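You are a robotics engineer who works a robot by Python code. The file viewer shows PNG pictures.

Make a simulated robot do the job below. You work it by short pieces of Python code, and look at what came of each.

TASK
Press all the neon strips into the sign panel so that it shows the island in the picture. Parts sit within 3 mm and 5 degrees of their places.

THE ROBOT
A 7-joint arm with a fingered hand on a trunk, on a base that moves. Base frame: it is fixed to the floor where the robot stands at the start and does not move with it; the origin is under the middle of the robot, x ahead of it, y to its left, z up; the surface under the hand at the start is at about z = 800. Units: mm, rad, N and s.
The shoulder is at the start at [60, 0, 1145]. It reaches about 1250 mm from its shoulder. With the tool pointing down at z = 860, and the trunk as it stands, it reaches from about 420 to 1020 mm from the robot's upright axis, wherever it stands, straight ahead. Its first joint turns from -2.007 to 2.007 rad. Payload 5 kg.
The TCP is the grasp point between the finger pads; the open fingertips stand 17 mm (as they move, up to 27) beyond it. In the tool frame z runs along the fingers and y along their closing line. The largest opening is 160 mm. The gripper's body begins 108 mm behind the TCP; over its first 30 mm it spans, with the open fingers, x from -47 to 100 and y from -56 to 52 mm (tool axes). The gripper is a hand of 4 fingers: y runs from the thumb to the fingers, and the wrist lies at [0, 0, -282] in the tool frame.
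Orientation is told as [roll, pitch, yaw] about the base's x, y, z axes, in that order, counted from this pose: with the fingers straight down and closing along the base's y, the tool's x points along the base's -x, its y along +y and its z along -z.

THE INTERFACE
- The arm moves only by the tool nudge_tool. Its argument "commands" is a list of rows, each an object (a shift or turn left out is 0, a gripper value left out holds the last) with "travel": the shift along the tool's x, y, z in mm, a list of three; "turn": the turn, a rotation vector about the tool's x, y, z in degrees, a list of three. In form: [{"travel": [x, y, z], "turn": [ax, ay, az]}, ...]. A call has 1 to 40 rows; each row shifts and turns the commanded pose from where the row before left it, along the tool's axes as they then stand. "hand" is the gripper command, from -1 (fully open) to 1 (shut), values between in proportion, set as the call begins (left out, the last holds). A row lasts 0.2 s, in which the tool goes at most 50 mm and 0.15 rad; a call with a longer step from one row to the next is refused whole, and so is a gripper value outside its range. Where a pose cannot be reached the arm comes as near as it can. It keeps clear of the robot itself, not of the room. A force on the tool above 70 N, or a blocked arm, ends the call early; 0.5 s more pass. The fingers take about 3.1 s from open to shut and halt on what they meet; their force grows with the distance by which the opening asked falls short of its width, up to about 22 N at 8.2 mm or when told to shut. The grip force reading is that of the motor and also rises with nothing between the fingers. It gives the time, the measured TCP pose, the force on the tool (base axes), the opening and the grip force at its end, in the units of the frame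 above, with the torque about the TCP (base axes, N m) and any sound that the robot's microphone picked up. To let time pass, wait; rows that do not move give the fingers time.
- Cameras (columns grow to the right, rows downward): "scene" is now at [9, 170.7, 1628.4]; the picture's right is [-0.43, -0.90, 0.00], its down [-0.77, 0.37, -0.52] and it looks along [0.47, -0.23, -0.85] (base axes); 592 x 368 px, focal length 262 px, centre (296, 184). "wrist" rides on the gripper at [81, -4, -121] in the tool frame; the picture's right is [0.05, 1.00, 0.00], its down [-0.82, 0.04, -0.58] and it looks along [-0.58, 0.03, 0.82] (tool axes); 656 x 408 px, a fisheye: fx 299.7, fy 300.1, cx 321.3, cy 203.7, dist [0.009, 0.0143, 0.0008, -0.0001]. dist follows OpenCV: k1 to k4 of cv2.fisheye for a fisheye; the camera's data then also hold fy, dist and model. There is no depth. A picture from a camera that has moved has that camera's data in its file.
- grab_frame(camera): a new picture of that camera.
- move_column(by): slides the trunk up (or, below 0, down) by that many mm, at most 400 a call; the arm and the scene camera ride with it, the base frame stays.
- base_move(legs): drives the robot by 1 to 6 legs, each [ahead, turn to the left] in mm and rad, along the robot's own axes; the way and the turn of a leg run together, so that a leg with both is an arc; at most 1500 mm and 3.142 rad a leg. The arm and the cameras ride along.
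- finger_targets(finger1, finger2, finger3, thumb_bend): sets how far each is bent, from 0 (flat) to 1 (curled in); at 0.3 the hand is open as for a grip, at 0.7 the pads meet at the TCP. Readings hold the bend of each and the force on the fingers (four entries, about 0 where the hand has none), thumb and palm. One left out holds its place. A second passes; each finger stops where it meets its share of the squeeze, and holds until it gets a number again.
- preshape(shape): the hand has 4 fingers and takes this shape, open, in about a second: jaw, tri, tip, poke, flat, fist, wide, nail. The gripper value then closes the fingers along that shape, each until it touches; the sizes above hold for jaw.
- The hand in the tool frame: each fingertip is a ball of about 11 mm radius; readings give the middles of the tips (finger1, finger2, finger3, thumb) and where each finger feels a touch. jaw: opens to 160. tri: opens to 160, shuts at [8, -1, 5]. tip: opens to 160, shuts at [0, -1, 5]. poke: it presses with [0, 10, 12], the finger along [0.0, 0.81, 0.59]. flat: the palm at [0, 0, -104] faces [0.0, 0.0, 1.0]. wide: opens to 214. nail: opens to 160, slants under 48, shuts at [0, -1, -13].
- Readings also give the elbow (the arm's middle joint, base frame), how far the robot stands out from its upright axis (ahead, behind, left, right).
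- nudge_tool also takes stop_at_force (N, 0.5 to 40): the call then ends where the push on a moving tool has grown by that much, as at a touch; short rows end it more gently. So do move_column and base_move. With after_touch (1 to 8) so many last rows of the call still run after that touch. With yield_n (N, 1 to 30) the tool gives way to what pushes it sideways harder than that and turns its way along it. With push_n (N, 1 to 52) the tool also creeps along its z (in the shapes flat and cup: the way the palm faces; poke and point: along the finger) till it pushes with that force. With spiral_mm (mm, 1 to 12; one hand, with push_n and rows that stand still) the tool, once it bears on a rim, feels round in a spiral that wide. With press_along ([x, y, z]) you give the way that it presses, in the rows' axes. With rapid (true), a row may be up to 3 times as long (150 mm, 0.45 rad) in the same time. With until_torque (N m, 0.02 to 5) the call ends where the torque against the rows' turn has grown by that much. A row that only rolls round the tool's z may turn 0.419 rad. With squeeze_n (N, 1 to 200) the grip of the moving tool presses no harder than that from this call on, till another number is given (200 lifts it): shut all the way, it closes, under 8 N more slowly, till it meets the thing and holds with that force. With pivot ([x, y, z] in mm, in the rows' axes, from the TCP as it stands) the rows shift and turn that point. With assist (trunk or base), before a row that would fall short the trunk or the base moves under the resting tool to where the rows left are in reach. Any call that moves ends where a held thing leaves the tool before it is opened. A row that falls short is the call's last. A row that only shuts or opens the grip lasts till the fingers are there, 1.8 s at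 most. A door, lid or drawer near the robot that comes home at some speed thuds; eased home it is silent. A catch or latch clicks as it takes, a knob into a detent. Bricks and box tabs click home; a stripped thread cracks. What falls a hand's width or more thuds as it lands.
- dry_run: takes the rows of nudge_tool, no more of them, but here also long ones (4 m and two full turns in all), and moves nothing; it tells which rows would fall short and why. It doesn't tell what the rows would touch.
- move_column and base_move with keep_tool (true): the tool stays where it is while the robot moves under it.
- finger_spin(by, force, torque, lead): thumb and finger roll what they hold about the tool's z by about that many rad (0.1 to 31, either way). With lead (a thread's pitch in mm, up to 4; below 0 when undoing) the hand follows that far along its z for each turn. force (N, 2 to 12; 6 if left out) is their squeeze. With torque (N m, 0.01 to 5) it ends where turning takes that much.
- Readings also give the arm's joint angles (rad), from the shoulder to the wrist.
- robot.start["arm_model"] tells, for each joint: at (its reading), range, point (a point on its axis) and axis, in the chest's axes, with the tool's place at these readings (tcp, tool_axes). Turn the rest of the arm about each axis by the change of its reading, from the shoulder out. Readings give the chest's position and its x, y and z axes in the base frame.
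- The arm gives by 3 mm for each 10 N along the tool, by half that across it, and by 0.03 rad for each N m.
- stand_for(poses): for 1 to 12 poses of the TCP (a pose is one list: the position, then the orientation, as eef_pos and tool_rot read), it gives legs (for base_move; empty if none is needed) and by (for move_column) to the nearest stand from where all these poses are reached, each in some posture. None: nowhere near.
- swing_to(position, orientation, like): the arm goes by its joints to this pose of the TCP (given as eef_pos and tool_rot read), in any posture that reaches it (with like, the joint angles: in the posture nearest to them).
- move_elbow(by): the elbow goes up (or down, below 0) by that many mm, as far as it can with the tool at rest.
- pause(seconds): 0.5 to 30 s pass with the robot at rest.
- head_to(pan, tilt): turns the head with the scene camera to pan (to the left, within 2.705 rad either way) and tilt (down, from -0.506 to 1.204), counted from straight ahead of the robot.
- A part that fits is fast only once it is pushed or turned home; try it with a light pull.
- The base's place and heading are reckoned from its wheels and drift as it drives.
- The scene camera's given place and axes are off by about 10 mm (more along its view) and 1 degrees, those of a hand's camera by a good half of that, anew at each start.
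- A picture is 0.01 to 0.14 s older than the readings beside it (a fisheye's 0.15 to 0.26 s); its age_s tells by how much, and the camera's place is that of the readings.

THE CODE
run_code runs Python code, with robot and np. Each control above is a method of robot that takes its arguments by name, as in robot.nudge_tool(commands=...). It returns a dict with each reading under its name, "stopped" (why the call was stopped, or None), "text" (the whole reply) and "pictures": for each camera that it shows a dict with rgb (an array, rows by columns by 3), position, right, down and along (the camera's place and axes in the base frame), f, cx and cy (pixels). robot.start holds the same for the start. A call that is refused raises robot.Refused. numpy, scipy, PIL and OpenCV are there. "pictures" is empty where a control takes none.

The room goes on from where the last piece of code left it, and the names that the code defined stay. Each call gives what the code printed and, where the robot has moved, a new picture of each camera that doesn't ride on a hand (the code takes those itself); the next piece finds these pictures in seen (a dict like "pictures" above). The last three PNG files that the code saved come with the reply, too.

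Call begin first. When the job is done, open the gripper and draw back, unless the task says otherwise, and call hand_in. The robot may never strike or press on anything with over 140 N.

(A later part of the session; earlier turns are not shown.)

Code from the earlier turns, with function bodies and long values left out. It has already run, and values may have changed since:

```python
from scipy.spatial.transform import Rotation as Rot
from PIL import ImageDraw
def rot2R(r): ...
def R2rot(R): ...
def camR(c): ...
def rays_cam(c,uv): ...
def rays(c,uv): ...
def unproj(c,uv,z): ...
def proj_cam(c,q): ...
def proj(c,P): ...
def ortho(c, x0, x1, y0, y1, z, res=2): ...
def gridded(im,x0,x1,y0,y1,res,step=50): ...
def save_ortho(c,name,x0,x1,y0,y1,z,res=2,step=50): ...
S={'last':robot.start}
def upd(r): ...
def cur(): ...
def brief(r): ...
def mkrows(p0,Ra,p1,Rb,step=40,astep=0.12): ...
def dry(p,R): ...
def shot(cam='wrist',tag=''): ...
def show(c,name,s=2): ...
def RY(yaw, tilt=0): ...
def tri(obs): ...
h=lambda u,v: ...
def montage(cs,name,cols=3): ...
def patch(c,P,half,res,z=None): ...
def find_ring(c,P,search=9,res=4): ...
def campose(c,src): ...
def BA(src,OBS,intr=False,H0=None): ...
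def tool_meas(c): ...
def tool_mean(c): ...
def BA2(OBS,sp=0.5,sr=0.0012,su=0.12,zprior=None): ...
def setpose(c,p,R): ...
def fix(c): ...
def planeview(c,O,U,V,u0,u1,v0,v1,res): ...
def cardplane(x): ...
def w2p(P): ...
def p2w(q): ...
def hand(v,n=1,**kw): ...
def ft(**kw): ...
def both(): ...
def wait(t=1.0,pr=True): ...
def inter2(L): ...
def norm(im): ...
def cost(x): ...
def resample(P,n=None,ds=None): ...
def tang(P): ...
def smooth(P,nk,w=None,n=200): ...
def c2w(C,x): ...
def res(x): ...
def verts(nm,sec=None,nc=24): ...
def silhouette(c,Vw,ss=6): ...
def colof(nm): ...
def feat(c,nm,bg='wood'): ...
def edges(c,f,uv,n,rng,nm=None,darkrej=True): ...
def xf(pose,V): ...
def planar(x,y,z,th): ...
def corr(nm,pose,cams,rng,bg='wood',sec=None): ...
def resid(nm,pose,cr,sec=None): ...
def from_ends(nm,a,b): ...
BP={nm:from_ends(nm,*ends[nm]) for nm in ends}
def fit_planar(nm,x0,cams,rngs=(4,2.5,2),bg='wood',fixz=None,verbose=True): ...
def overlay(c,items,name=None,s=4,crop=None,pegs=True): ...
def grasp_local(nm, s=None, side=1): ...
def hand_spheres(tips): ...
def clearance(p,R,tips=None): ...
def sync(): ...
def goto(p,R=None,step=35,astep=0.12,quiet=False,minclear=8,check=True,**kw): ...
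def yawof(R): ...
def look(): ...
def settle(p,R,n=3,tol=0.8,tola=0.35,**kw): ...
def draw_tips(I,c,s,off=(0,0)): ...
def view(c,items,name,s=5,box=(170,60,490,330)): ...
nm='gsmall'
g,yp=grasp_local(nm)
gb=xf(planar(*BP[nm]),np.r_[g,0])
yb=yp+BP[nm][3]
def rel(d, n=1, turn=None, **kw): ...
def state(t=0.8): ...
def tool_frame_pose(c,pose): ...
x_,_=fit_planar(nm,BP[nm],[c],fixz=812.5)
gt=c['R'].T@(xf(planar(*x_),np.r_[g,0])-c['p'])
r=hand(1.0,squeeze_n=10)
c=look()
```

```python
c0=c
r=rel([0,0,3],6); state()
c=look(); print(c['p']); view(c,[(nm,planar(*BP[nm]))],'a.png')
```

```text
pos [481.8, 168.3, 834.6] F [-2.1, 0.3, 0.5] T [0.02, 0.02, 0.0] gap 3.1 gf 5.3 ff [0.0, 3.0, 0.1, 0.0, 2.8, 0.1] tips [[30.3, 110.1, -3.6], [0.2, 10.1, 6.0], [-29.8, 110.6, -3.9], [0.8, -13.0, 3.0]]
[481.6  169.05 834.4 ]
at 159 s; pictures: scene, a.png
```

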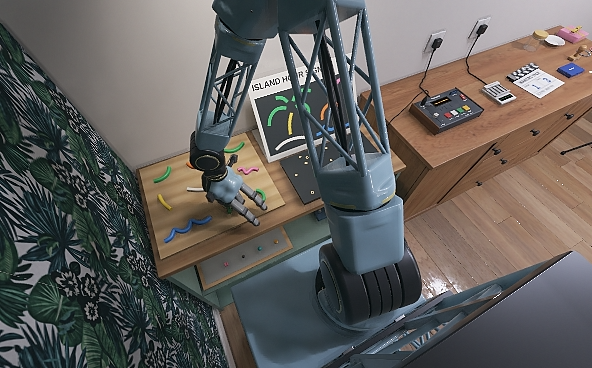

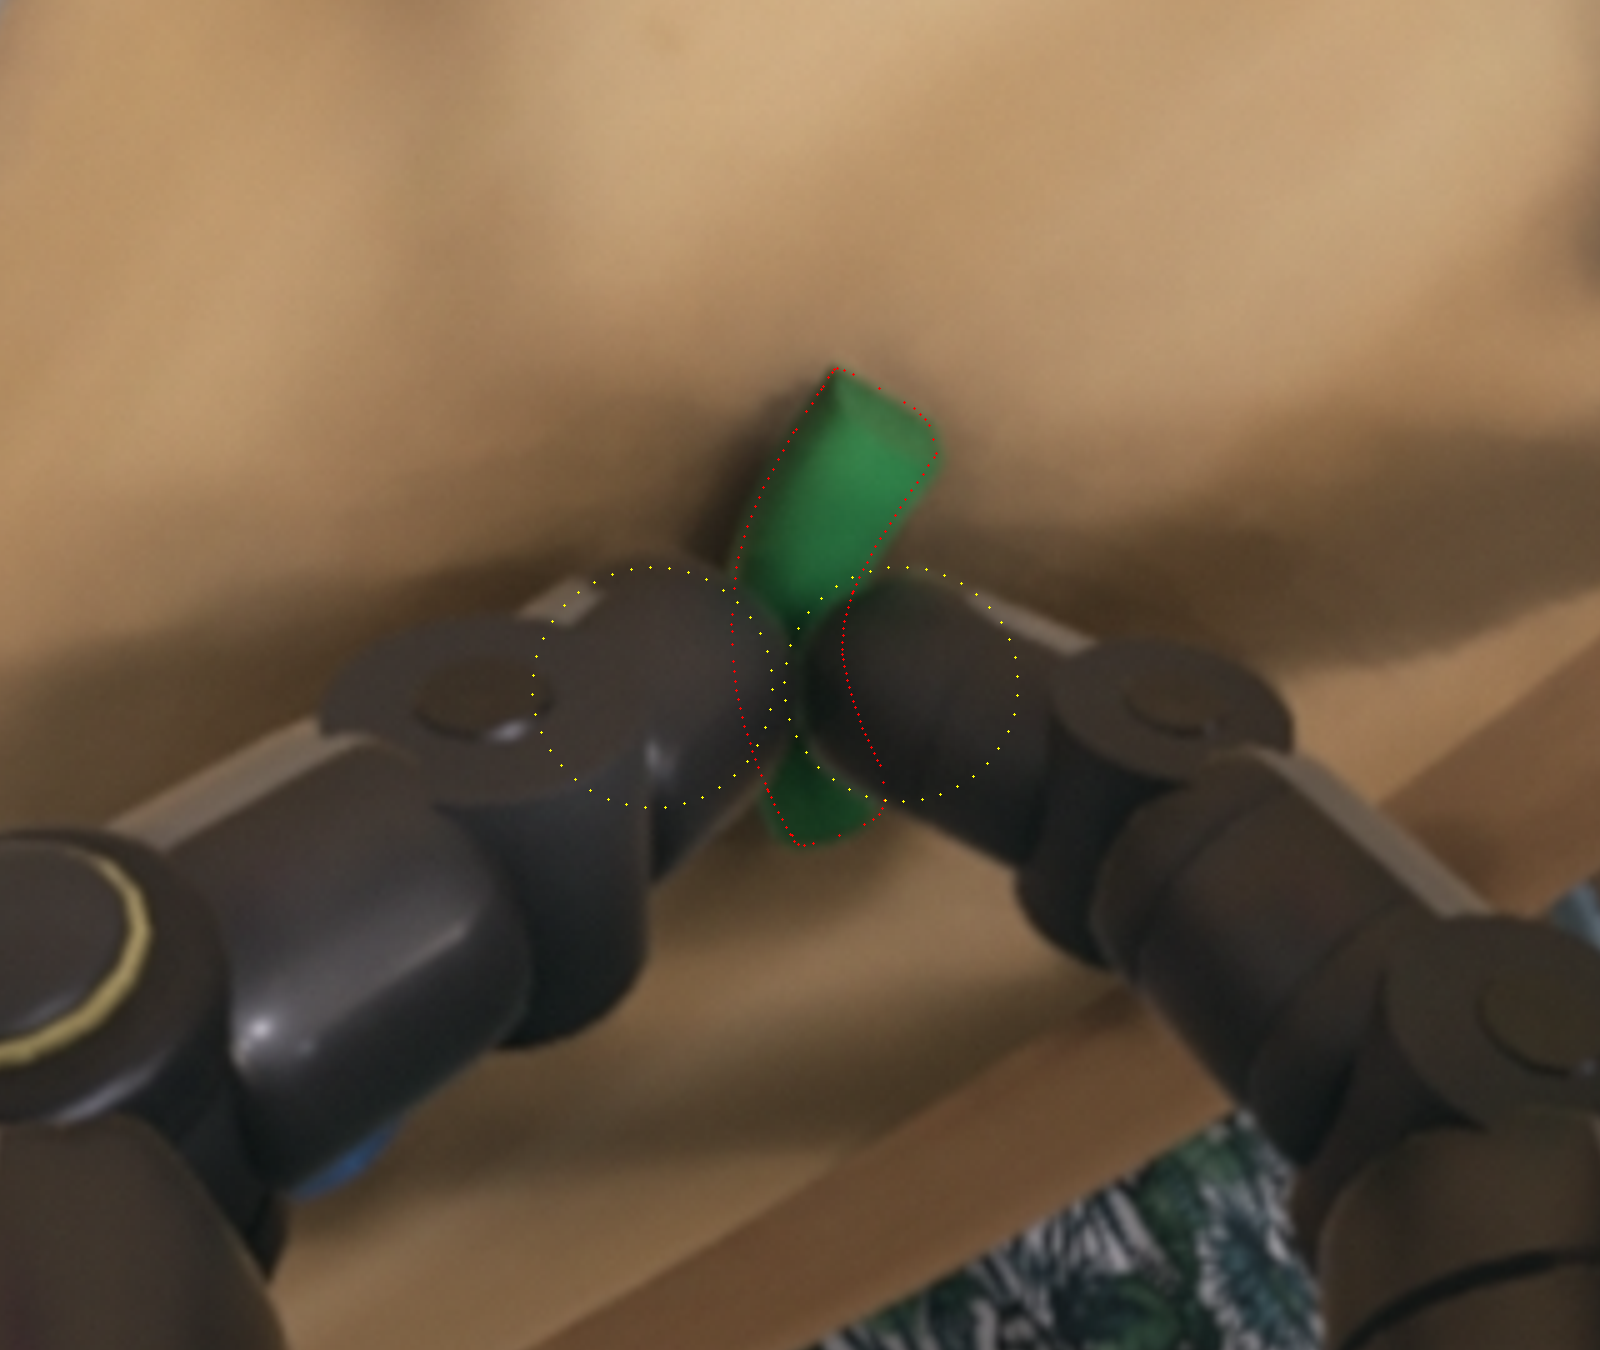

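```python
hand(0.65); wait(1)
rel([0,0,45],5)
r=upd(robot.preshape(shape='nail')); hand(0.68); wait(1.5)
look()
c=settle([gb[0],gb[1],835],RY(yb))
view(c,[(nm,planar(*BP[nm]))],'a.png'); print(fit_planar(nm,BP[nm],[c],fixz=812.5)[0])
```

```text
gap 27.4 [[29.4, 121.5, -13.1], [-0.4, 24.3, 7.4], [-30.0, 122.1, -12.2], [0.6, -26.0, 3.7]] [0.03, 0.63, 0.03, 0.63] [0.0, 0.0, 0.0, 0.0, 0.0, 0.0] 0.1
  gap 25.2 [[30.2, 125.2, -14.7], [0.0, 23.2, -11.7], [-29.4, 120.5, -11.5], [0.9, -26.2, -14.4]] [0.02, 0.69, 0.04, 0.54] [0.0, 0.0, 0.0, 0.1, 0.0, 0.0] 0.1
settled 2 err [ 0.93 -1.24 -1.33] [-0.02 -0.05  0.21]
gsmall [481.   165.58 812.5   71.56] n [51] mad 0.14
[481.   165.58 812.5   71.56]
at 172 s; pictures: scene, a.png
```

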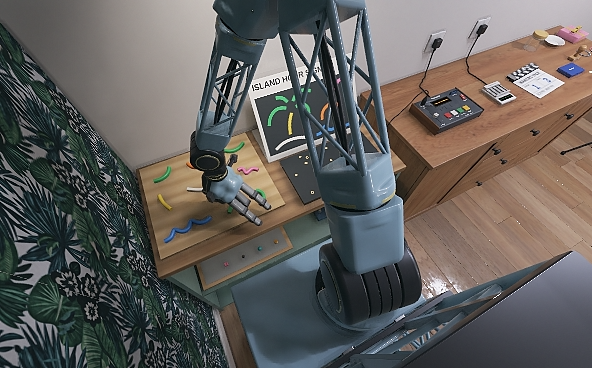

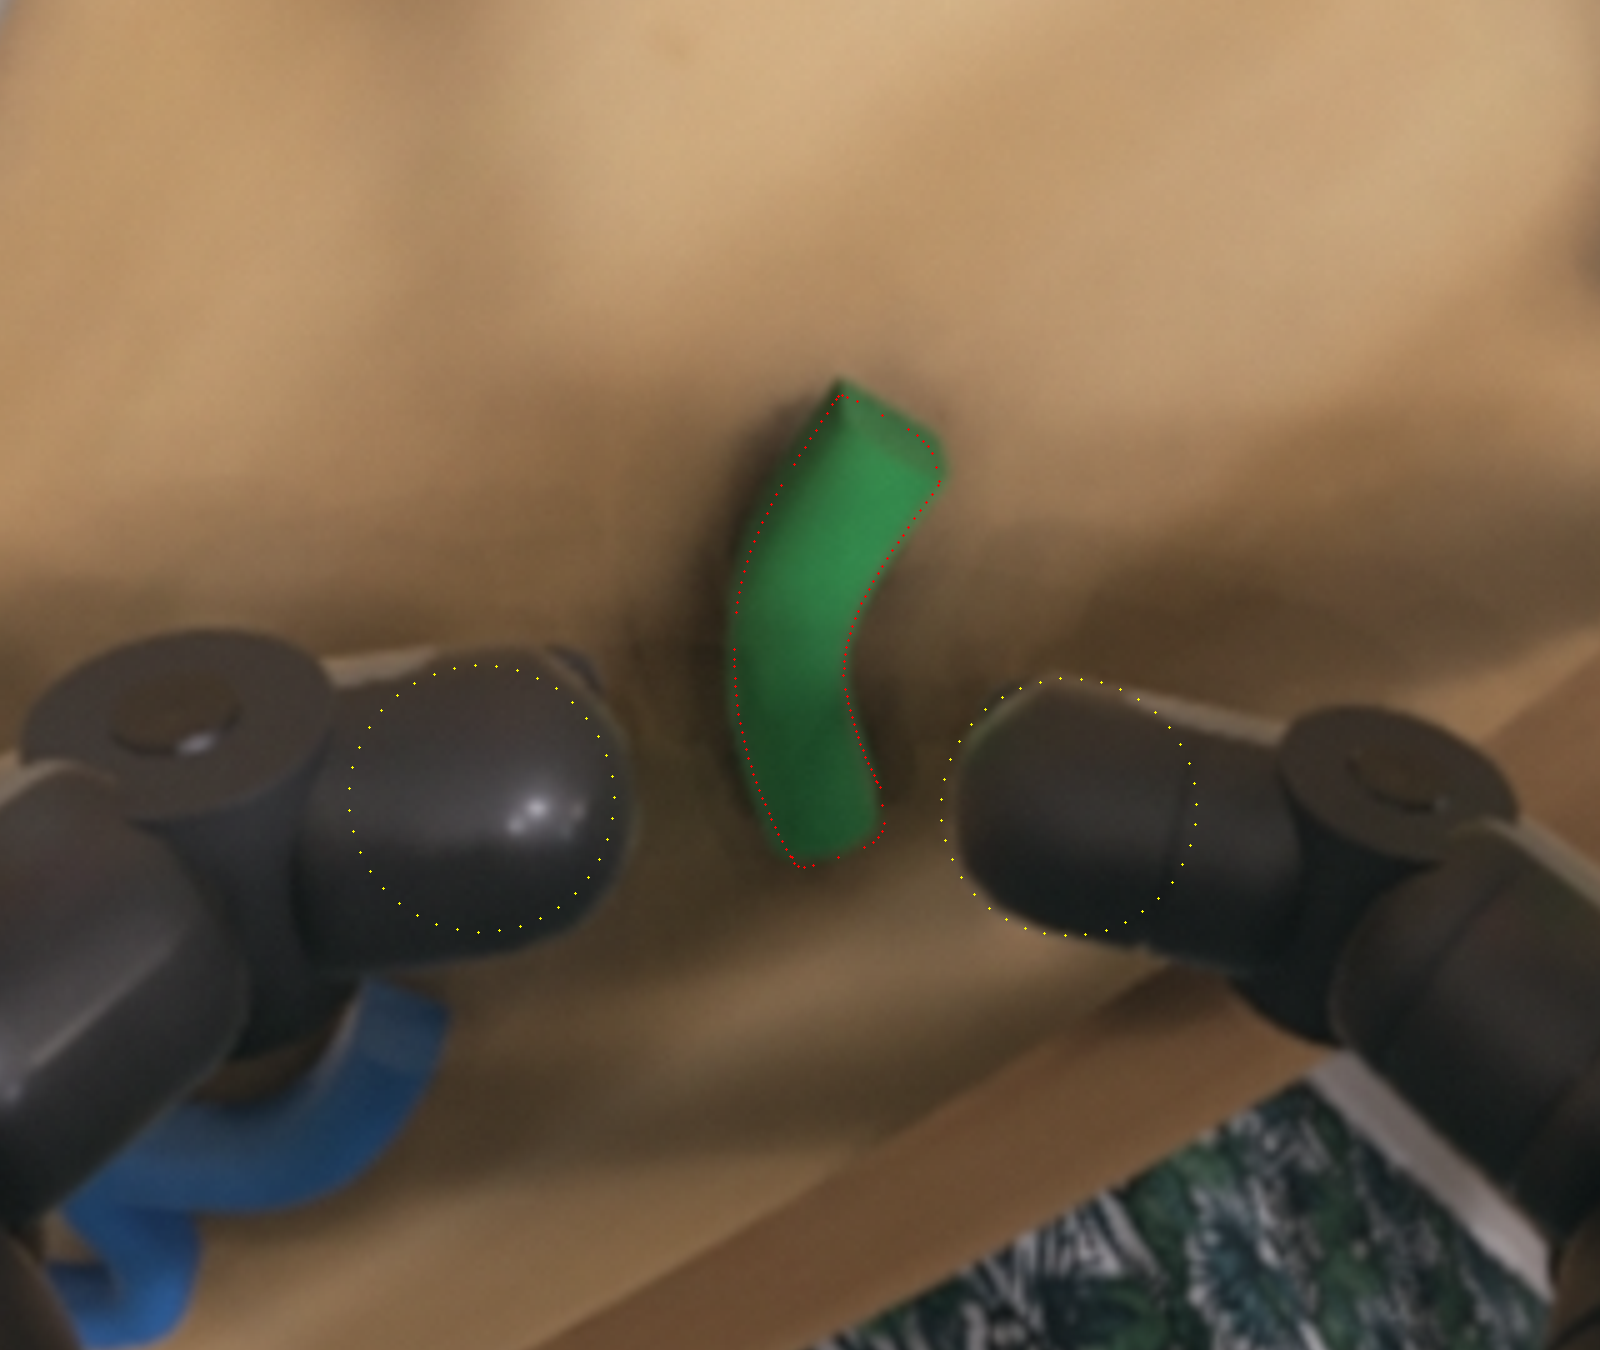

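```python
x_,_=fit_planar(nm,BP[nm],[c],fixz=812.5)
gt=c['R'].T@(xf(planar(*x_),np.r_[g,0])-c['p']); print('grasp point in tool',gt)
rel(c['R']@np.array([gt[0],gt[1],0])+[0,0,-14],3); state()
r=rel([0,0,-12],24,stop_at_force=2.5); print(r['stopped']); state()
c=look(); x_,_=fit_planar(nm,BP[nm],[c],fixz=812.5)
gt=c['R'].T@(xf(planar(*x_),np.r_[g,0])-c['p']); print('grasp point in tool',gt)
view(c,[(nm,planar(*x_))],'a.png')
```

```text
gsmall [481.   165.58 812.5   71.56] n [51] mad 0.14
grasp point in tool [-0.61  0.1  21.17]
  pos [482.6, 166.9, 820.7] F [0.6, -0.2, 0.2] T [0.04, 0.01, 0.0] gap 25.2 gf 0.0 ff [0.1, 0.0, 0.1, 0.0, 0.0, 0.0] tips [[30.2, 125.2, -14.7], [0.0, 23.2, -11.7], [-29.4, 120.5, -11.5], [0.9, -26.2, -14.4]]
stopped in row 22: the force on the tool changed by as much as was asked; the commanded pose now lies on the row's line, as far along as the tool got
  pos [482.8, 166.9, 809.9] F [0.4, 0.4, 0.2] T [0.03, -0.06, 0.01] gap 25.0 gf 0.0 ff [0.1, 0.0, 0.0, 0.0, 0.7, 0.1] tips [[30.2, 125.2, -14.7], [0.0, 23.2, -11.7], [-29.4, 120.5, -11.5], [0.0, -25.3, -13.5]]
gsmall [481.17 166.05 812.5   70.6 ] n [30] mad 0.19
grasp point in tool [ 0.52 -0.81 -2.01]
at 180 s; pictures: scene, a.png
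```

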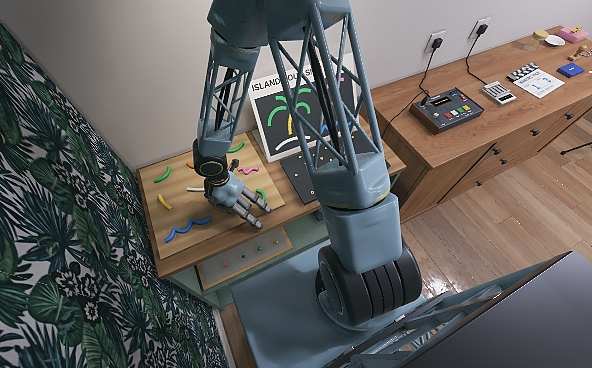

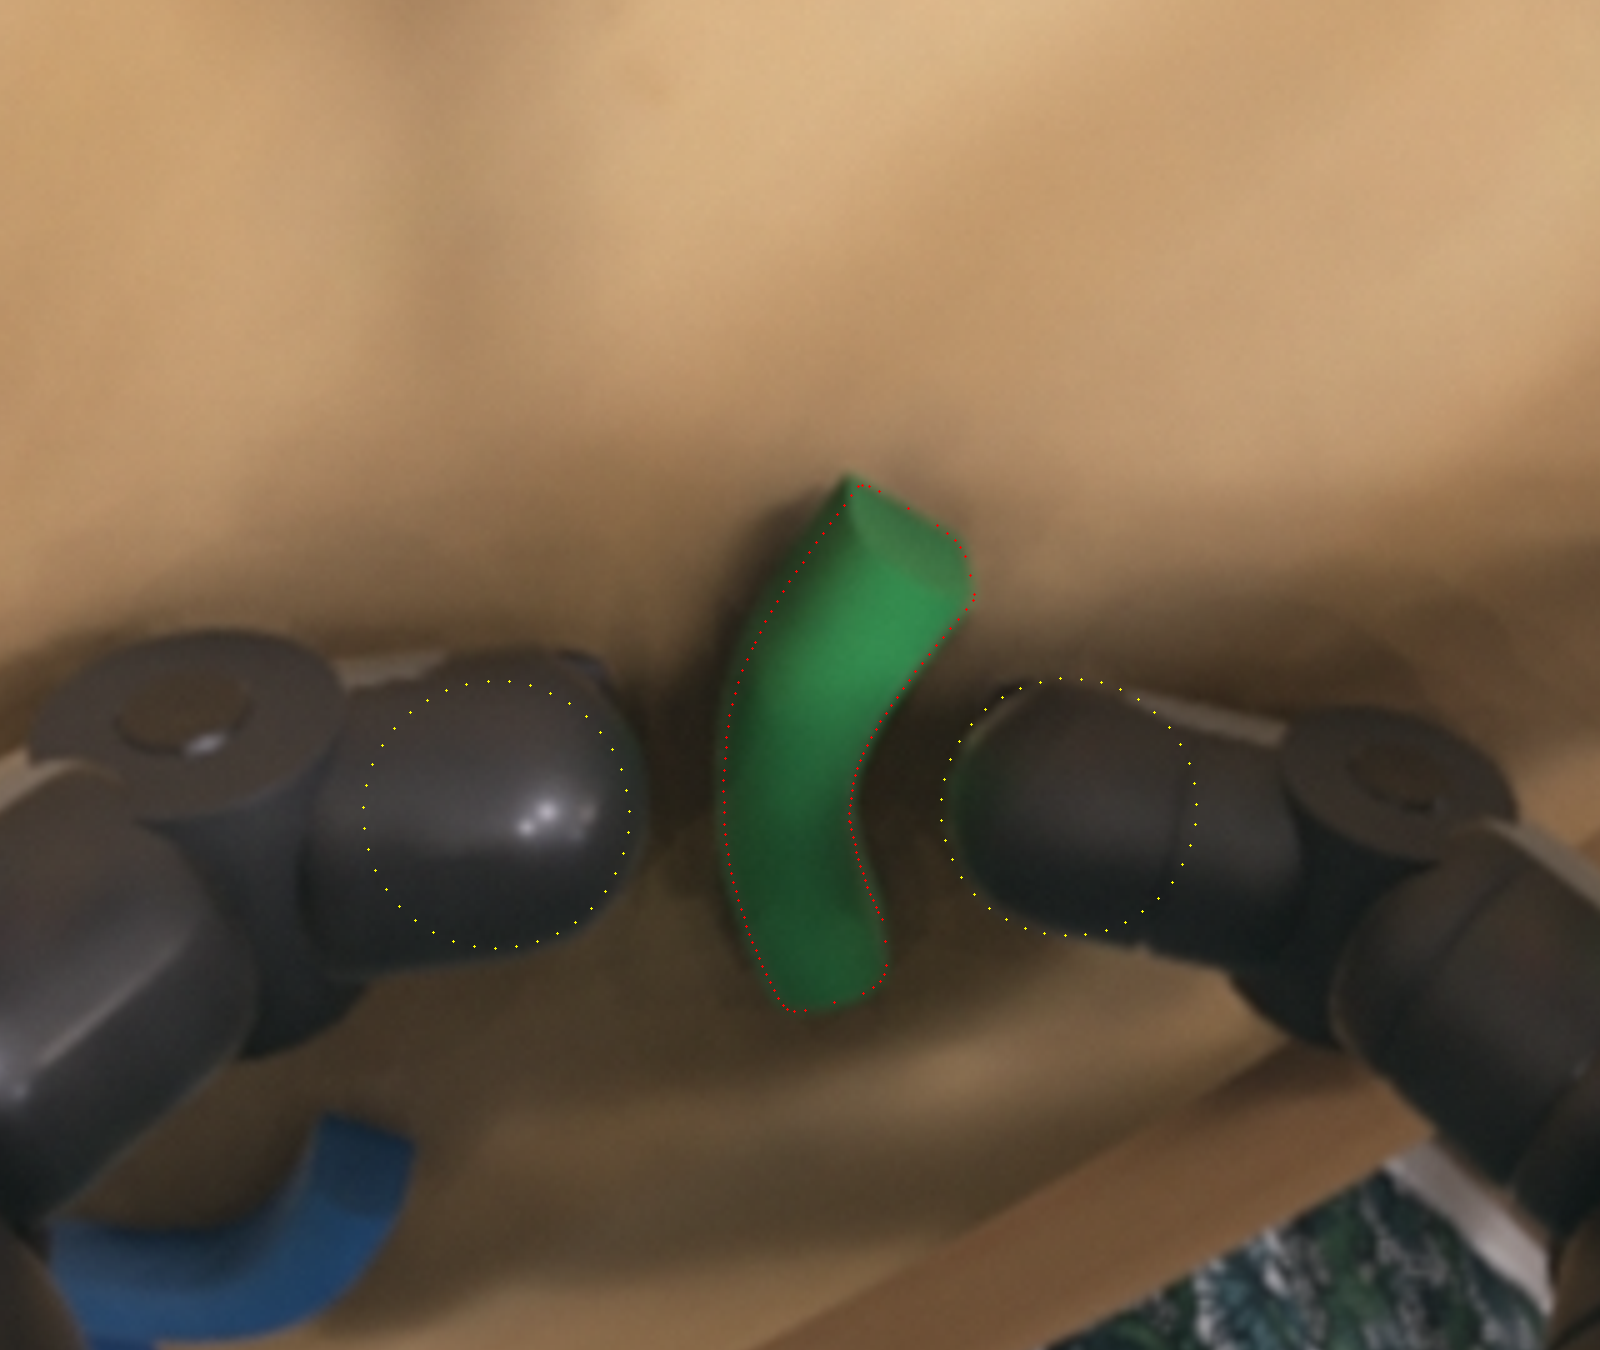

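```python
Z0={'travel':[0,0,0],'turn':[0,0,0]}
r=upd(robot.nudge_tool(commands=[Z0]*6,push_n=3)); print(r['text'][:700])
r=upd(robot.nudge_tool(commands=[Z0]*12,hand=1.0,squeeze_n=6,push_n=3)); print(r['text']); r=state(1.0); print(r.get('touch'))
c=look(); view(c,[(nm,planar(*x_))],'a.png')
```

```text
clock: 181.8
eef_pos: [482.8, 166.9, 809.4]
tool_rot: [-0.001, 0.0, 2.316]
contact_force: [1.0, -0.5, 3.5]
mean force: [-0.11, -0.38, 3.05]
torque: [-0.02, -0.05, 0.01]
finger_gap: 25.8
finger_force: 0.0
shape: nail
bend: [0.02, 0.69, 0.04, 0.54]
finger forces: [0.0, 2.0, 0.0, 0.1, 2.0, 0.0]
fingertips: [[30.2, 125.2, -14.7], [0.0, 23.2, -11.7], [-29.4, 120.5, -11.5], [0.3, -25.0, -14.9]]
touch: [-, [-1.7, 19.2, -2.4], -, [0.1, -24.5, -2.2]]
joint angles: [0.113, 0.682, 0.559, 2.335, -1.061, 0.394, -2.524]
elbow: [404.1, -15.2, 1508.3]
joints allow a turn about the tool's z of: [6.283, -0.698]
trunk travel left (down, up): [-500.0, 490.0]
robot x, y, heading: [-0.7, 2.5, -0.002]
stands out: 
clock: 184.4
eef_pos: [480.7, 167.7, 810.6]
tool_rot: [0.016, 0.005, 2.315]
contact_force: [-0.7, -0.8, 4.7]
mean force: [-0.31, -0.38, 3.2]
torque: [-0.44, 0.36, 0.0]
finger_gap: 6.6
finger_force: 6.0
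shape: nail
bend: [0.09, 0.74, 0.24, 0.58]
finger forces: [4.0, 4.5, 1.1, 0.0, 4.4, 0.1]
fingertips: [[29.6, 116.2, -7.6], [-0.3, 12.3, -11.4], [-29.6, 98.3, 3.0], [-0.6, -18.5, -13.5]]
touch: [[30.0, 115.3, 0.8], [0.9, 3.8, -9.7], [-29.8, 96.6, 11.2], [1.3, -8.1, -10.9]]
joint angles: [0.117, 0.686, 0.571, 2.33, -1.042, 0.421, -2.536]
elbow: [405.7, -16.7, 1507.5]
joints allow a turn about the tool's z of: [6.283, -0.698]
trunk travel left (down, up): [-500.0, 490.0]
robot x, y, heading: [-0.7, 2.5, -0.002]
stands out: [566.0, 310.0, 350.0, 350.0]
chest position: [1.2, 0.1, 1144.4]
chest axes: [[1.0, 0.0, 0.0001], [0.0, 1.0, 0.0], [-0.0001, 0.0, 1.0]]
head pan, tilt: [-0.443, 1.019]
  pos [480.4, 167.5, 810.9] F [-2.1, -2.0, 4.9] T [-0.49, 0.36, -0.04] gap 6.6 gf 5.9 ff [4.6, 4.7, 1.0, 0.1, 4.4, 0.0] tips [[30.2, 113.9, -7.0], [-0.3, 12.3, -11.4], [-29.8, 95.7, 4.2], [-0.6, -18.5, -13.5]]
[[30.3, 113.7, 2.1], [0.8, 3.2, -9.8], [-30.0, 97.0, 13.7], [0.9, -8.3, -10.5]]
at 186 s; pictures: scene, a.png
```

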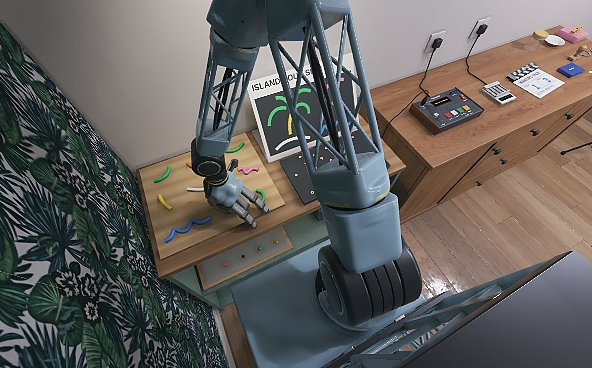

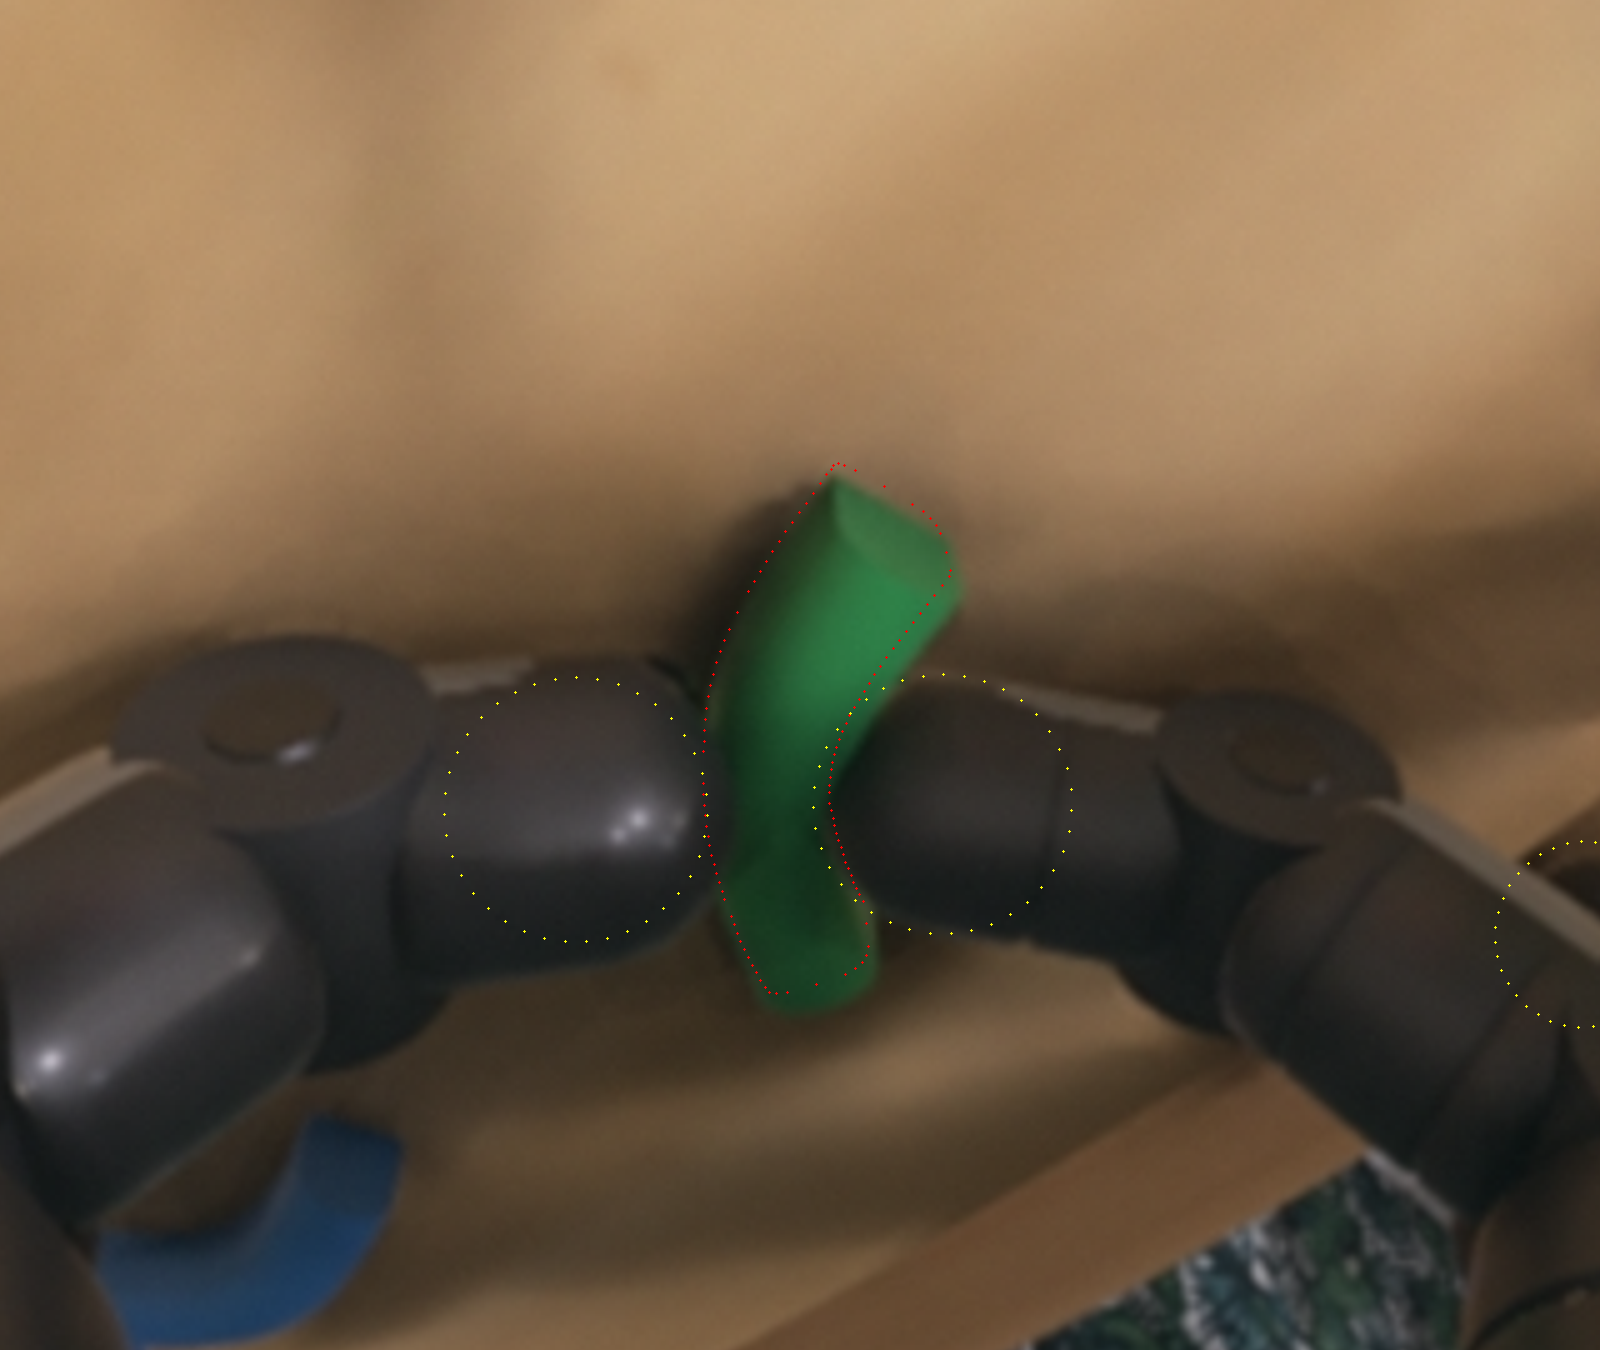

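```python
ft(finger1=0.0,finger3=0.0); r=state(2.0); print(r.get('touch'))
c=look(); view(c,[(nm,planar(*x_))],'a.png')
```

```text
{'finger1': 0.0, 'finger3': 0.0} gap 130.3 [[30.4, 124.6, -13.9], [-0.3, 12.3, -11.4], [-30.5, 107.6, -1.5], [-0.6, -18.5, -13.5]] [0.01, 0.74, 0.16, 0.58] [0.0, 6.7, 0.1, 0.1, 4.2, 0.1] 5.7
  pos [481.4, 168.1, 809.8] F [-1.3, -2.1, 0.3] T [-0.02, -0.01, -0.01] gap 131.0 gf 5.8 ff [0.0, 6.9, 0.0, 0.1, 4.1, 0.0] tips [[29.5, 125.2, -14.9], [-0.3, 12.3, -11.4], [-29.8, 109.4, -2.8], [-0.6, -18.5, -13.5]]
[None, [2.7, 5.3, -6.7], None, [1.0, -7.9, -10.5]]
at 189 s; pictures: scene, a.png
```

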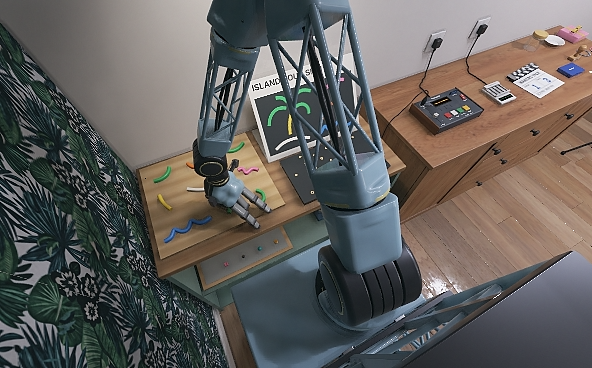

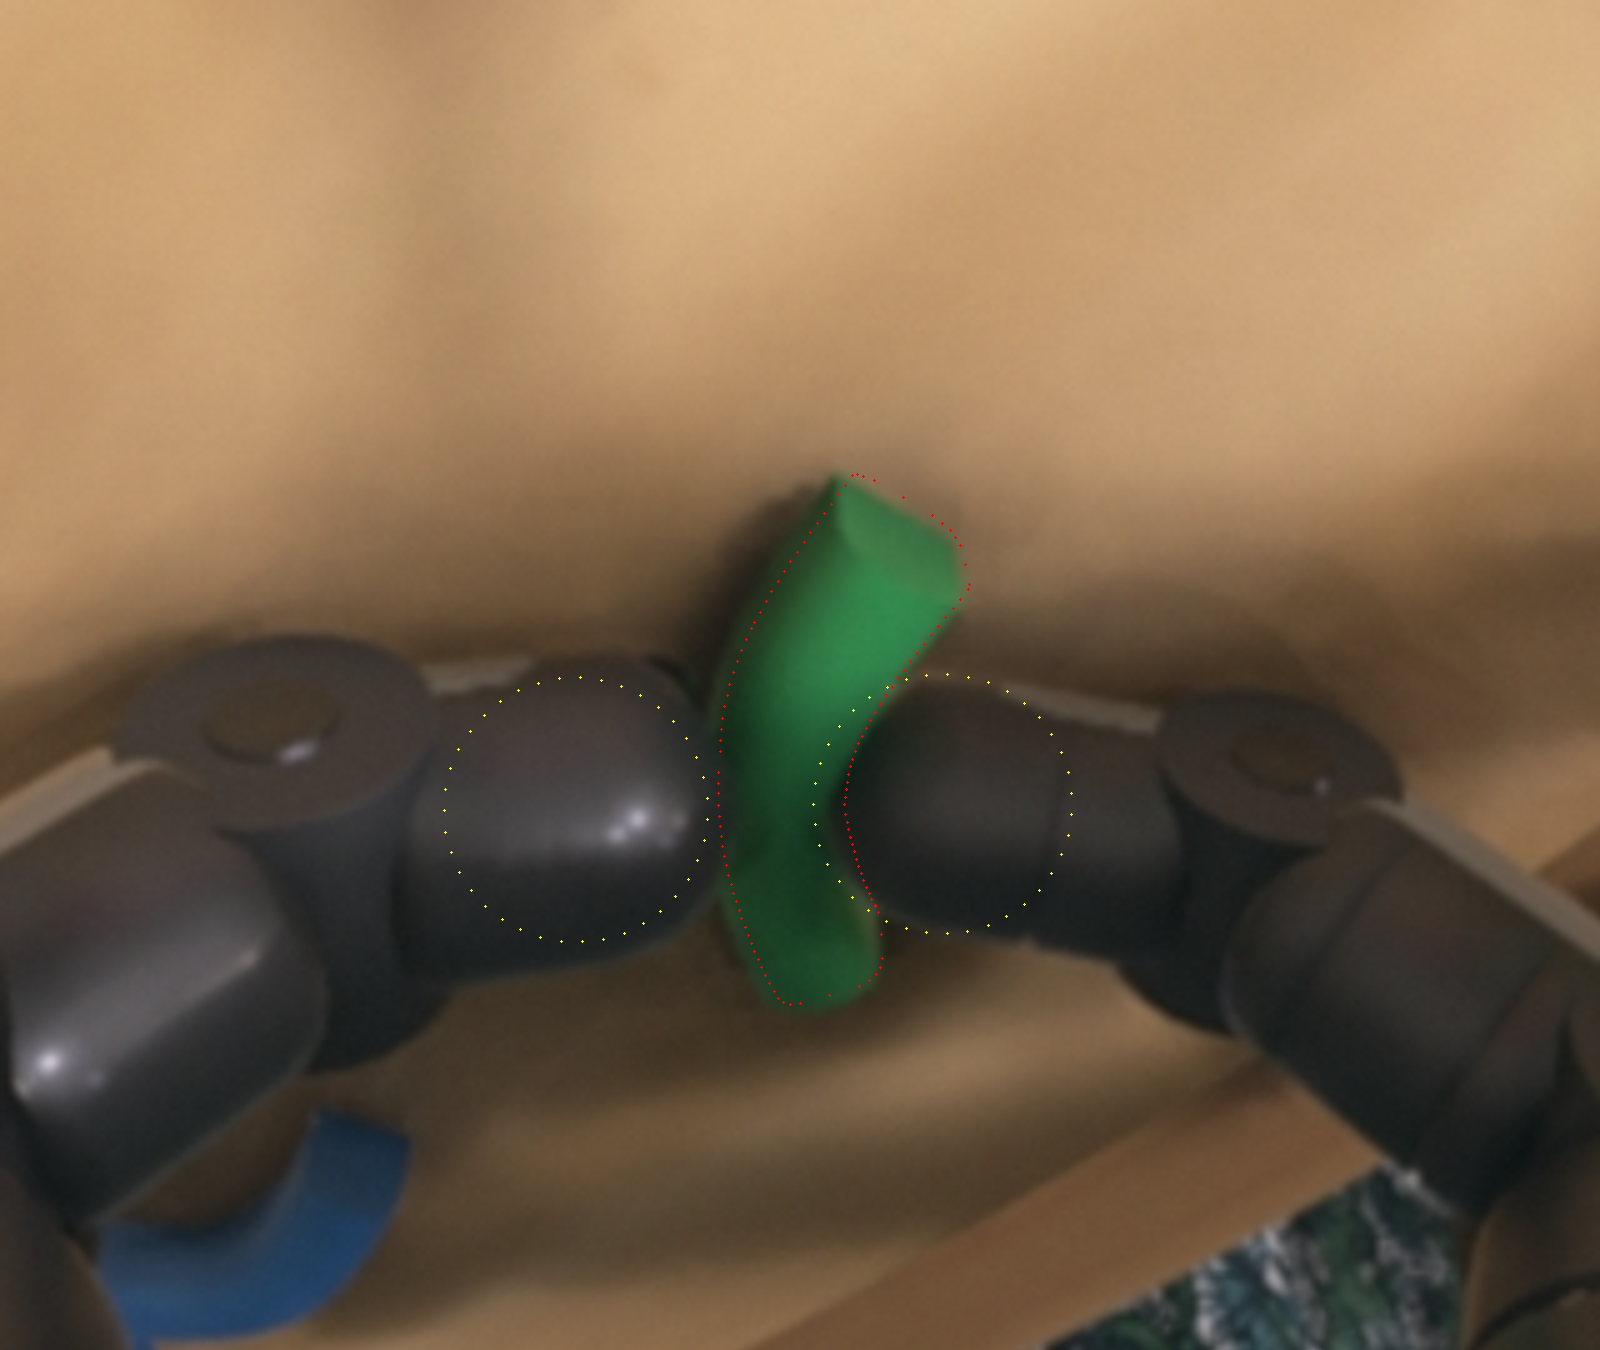

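```python
ft(finger3=0.0); r=state(1.5)
for i in range(4):
    r=rel([0,0,2.5],3); r=state(0.6); print(r.get('touch'))
c=look(); view(c,[(nm,planar(*x_))],'a.png')
```

```text
{'finger3': 0.0} gap 130.9 [[29.5, 125.2, -14.9], [-0.3, 12.3, -11.4], [-30.0, 116.6, -7.4], [-0.6, -18.5, -13.5]] [0.01, 0.74, 0.09, 0.58] [0.1, 6.7, 0.0, 0.1, 3.9, 0.1] 5.4
  pos [481.5, 168.2, 809.9] F [-1.0, -2.0, 2.5] T [0.02, -0.02, -0.02] gap 130.9 gf 5.3 ff [0.0, 6.8, 0.0, 0.1, 3.8, 0.0] tips [[29.5, 125.2, -14.9], [-0.3, 12.3, -11.4], [-30.9, 117.6, -8.4], [-0.6, -18.5, -13.5]]
  pos [483.1, 169.4, 812.7] F [-2.8, 1.2, 0.4] T [-0.03, 0.0, -0.03] gap 130.1 gf 3.8 ff [0.0, 5.2, 0.0, 0.0, 2.8, 0.0] tips [[29.5, 125.2, -14.9], [0.5, 13.1, -11.1], [-30.9, 117.6, -8.4], [-0.6, -16.6, -13.9]]
[None, [4.2, 5.0, -5.7], None, [0.7, -8.2, -8.5]]
  pos [483.8, 168.8, 815.7] F [-1.5, -1.3, 0.0] T [0.01, 0.03, -0.04] gap 129.6 gf 2.6 ff [0.1, 4.0, 0.0, 0.0, 1.9, 0.0] tips [[29.5, 125.2, -14.9], [0.5, 13.1, -11.1], [-29.9, 122.8, -12.9], [-0.1, -16.8, -15.0]]
[None, [6.1, 6.5, -0.7], None, [0.5, -6.9, -7.4]]
  pos [481.5, 167.7, 816.3] F [0.3, 0.1, -0.2] T [0.0, -0.05, -0.01] gap 129.7 gf 3.9 ff [0.0, 3.0, 0.0, 0.1, 3.6, 0.0] tips [[29.5, 125.2, -14.9], [0.1, 11.2, -10.9], [-29.9, 122.8, -12.9], [-0.6, -17.3, -13.8]]
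[None, [1.4, 4.5, -2.8], None, [1.3, -8.1, -3.9]]
  pos [482.8, 168.2, 818.5] F [-0.8, -0.4, -0.3] T [0.03, 0.02, -0.02] gap 129.7 gf 3.0 ff [0.0, 3.2, 0.0, 0.0, 3.0, 0.0] tips [[29.5, 125.2, -14.9], [0.1, 11.2, -10.9], [-29.9, 122.8, -12.9], [-0.6, -17.3, -13.8]]
[None, [2.8, 5.3, -2.0], None, [1.3, -8.2, -4.1]]
at 198 s; pictures: scene, a.png
```

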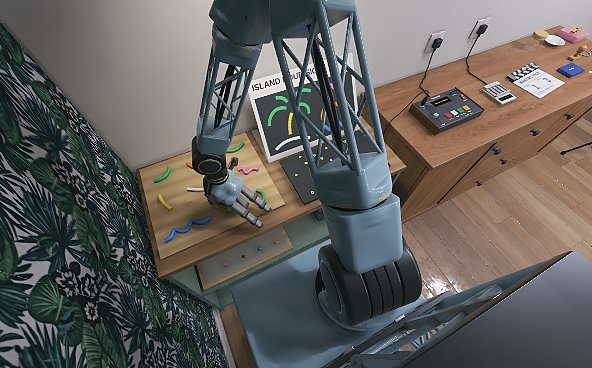

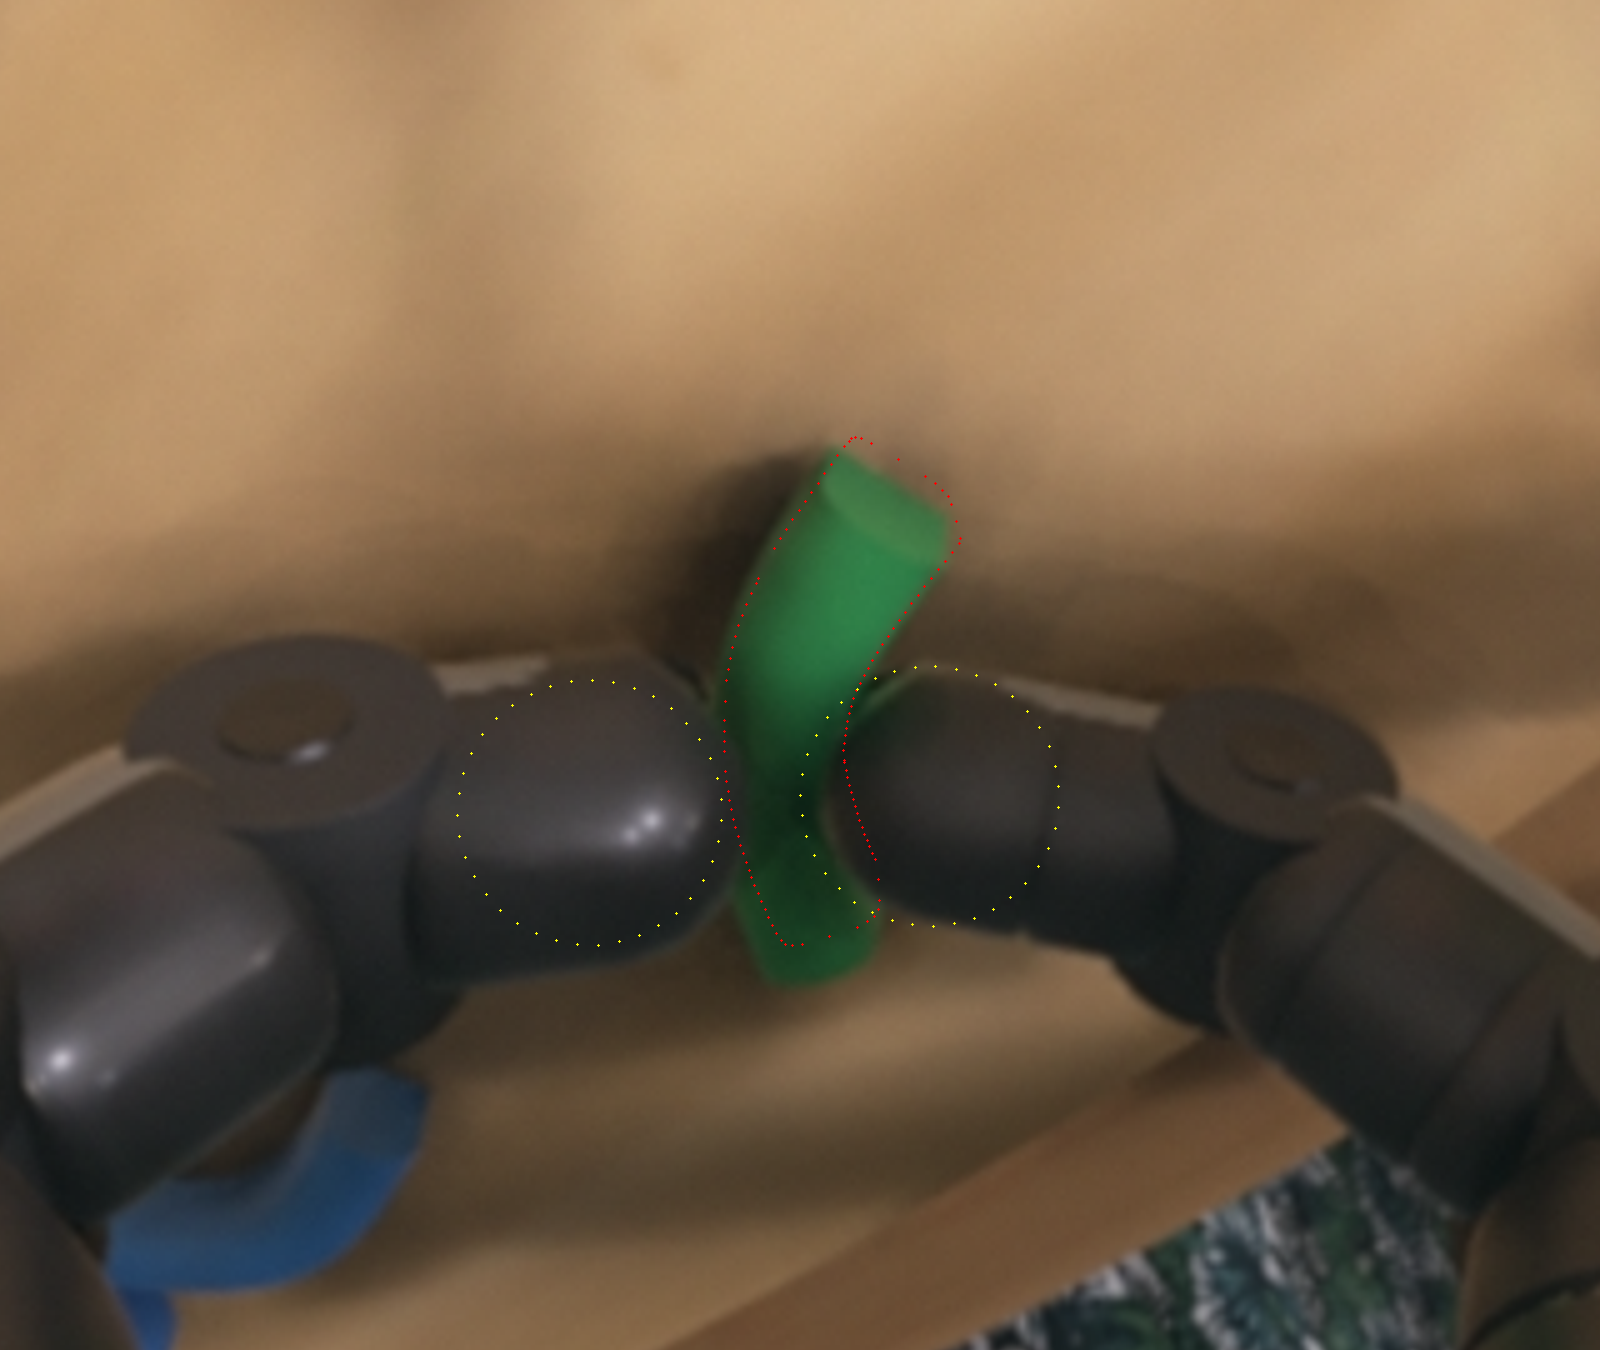

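```python
r=rel([0,0,-7],14,stop_at_force=3); print(r['stopped']); state()
hand(0.68); state(1.0)
rel([0,0,60],6); look()
c=look(); print(fit_planar(nm,BP[nm],[c],fixz=812.5)[0]); view(c,[(nm,planar(*BP[nm]))],'a.png')
for v,sq in [(0.9,200),(0.95,200),(0.99,200),(0.7,200),(1.0,5),(0.7,200),(1.0,200)]:
    r=hand(v,squeeze_n=sq); print(v,sq); wait(0.6); wait(2.5)
```

```text
stopped in row 9: the force on the tool changed by as much as was asked; the commanded pose now lies on the row's line, as far along as the tool got
  pos [481.5, 169.1, 815.7] F [-1.1, -0.6, 0.5] T [-0.02, -0.02, 0.0] gap 129.7 gf 3.7 ff [0.0, 3.9, 0.0, 0.0, 2.9, 0.0] tips [[29.5, 125.2, -14.9], [0.1, 11.2, -10.9], [-29.9, 122.8, -12.9], [-0.6, -17.3, -13.8]]
  pos [481.7, 169.1, 815.7] F [0.0, 0.4, 0.9] T [0.0, 0.01, 0.04] gap 25.8 gf 0.0 ff [0.0, 0.0, 0.1, 0.1, 0.0, 0.1] tips [[30.4, 119.5, -10.0], [-0.5, 23.7, -11.5], [-29.9, 119.7, -9.9], [-0.1, -26.7, -14.3]]
gsmall [480.39 166.61 812.5   71.41] n [102] mad 0.23
[480.39 166.61 812.5   71.41]
0.9 200
  gap 8.5 [[29.6, 124.1, -14.2], [-0.6, 13.9, -11.8], [-30.0, 123.8, -14.7], [-0.6, -17.5, -13.8]] [0.01, 0.73, 0.01, 0.59] [0.0, 0.0, 0.1, 0.0, 0.0, 0.1] 0.0
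  gap 8.5 [[29.6, 124.1, -14.2], [-0.6, 13.9, -11.8], [-30.0, 123.8, -14.7], [-0.6, -17.5, -13.8]] [0.01, 0.73, 0.01, 0.59] [0.0, 0.1, 0.0, 0.0, 0.0, 0.0] 0.1
0.95 200
  gap 3.9 [[30.0, 125.0, -15.5], [-0.3, 11.5, -12.4], [-30.0, 123.0, -13.1], [0.1, -14.2, -14.4]] [0.01, 0.74, 0.02, 0.86] [0.0, 0.1, 0.0, 0.0, 0.0, 0.0] 0.1
  gap 3.9 [[30.0, 125.0, -15.5], [-0.3, 11.5, -12.4], [-30.0, 123.0, -13.1], [0.1, -14.2, -14.4]] [0.01, 0.74, 0.02, 0.86] [0.0, 0.1, 0.0, 0.1, 0.1, 0.1] 0.0
0.99 200
  gap 0.0 [[30.4, 109.0, -3.3], [0.1, 7.2, -13.3], [-29.5, 107.6, -1.5], [0.4, -9.6, -15.5]] [0.15, 0.76, 0.16, 0.86] [0.0, 0.0, 0.0, 0.1, 0.0, 0.1] 21.8
  gap 0.0 [[30.4, 94.9, 4.9], [0.1, 7.2, -13.3], [-30.0, 94.6, 3.7], [0.4, -9.6, -15.5]] [0.27, 0.76, 0.27, 0.86] [0.0, 0.0, 0.0, 0.1, 0.0, 0.0] 22.2
0.7 200
  gap 24.0 [[30.6, 123.2, -13.1], [0.0, 22.3, -12.4], [-29.7, 124.2, -15.2], [0.4, -24.7, -14.6]] [0.02, 0.69, 0.01, 0.54] [0.0, 0.0, 0.0, 0.1, 0.0, 0.1] 0.1
  gap 24.1 [[29.6, 122.1, -13.3], [0.0, 22.3, -12.4], [-29.7, 124.2, -15.2], [0.4, -24.7, -14.6]] [0.03, 0.69, 0.01, 0.54] [0.0, 0.0, 0.0, 0.0, 0.1, 0.0] 0.1
1.0 5
  gap 0.2 [[29.6, 109.6, -2.5], [0.3, 6.6, -12.0], [-30.3, 110.4, -3.1], [0.5, -12.4, -14.2]] [0.14, 0.76, 0.14, 0.86] [0.0, 0.0, 0.0, 0.0, 0.0, 0.1] 4.4
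  gap 0.2 [[30.4, 100.6, 2.2], [0.3, 6.6, -12.0], [-30.4, 99.5, 2.6], [0.5, -12.4, -14.2]] [0.23, 0.76, 0.23, 0.86] [0.1, 0.0, 0.1, 0.0, 0.0, 0.0] 5.4
0.7 200
  gap 23.5 [[30.0, 125.3, -14.4], [0.3, 21.8, -12.3], [-30.3, 124.1, -13.5], [0.2, -25.2, -13.7]] [0.02, 0.7, 0.02, 0.54] [0.1, 0.0, 0.1, 0.0, 0.0, 0.0] 0.0
  gap 23.5 [[30.0, 125.3, -14.4], [0.3, 21.8, -12.3], [-30.3, 124.1, -13.5], [0.2, -25.2, -13.7]] [0.02, 0.7, 0.02, 0.54] [0.0, 0.0, 0.0, 0.0, 0.0, 0.1] 0.1
1.0 200
  gap 0.0 [[29.9, 107.7, -2.7], [-0.6, 6.0, -12.0], [-30.8, 106.8, -2.4], [0.8, -10.3, -14.3]] [0.17, 0.76, 0.17, 0.86] [0.1, 0.0, 0.1, 0.0, 0.1, 0.0] 21.8
  gap 0.0 [[30.4, 94.5, 4.1], [-0.6, 6.0, -12.0], [-29.7, 94.0, 5.0], [0.8, -10.3, -14.3]] [0.27, 0.76, 0.27, 0.86] [0.0, 0.0, 0.0, 0.0, 0.0, 0.0] 21.7
at 237 s; pictures: scene, a.png
```

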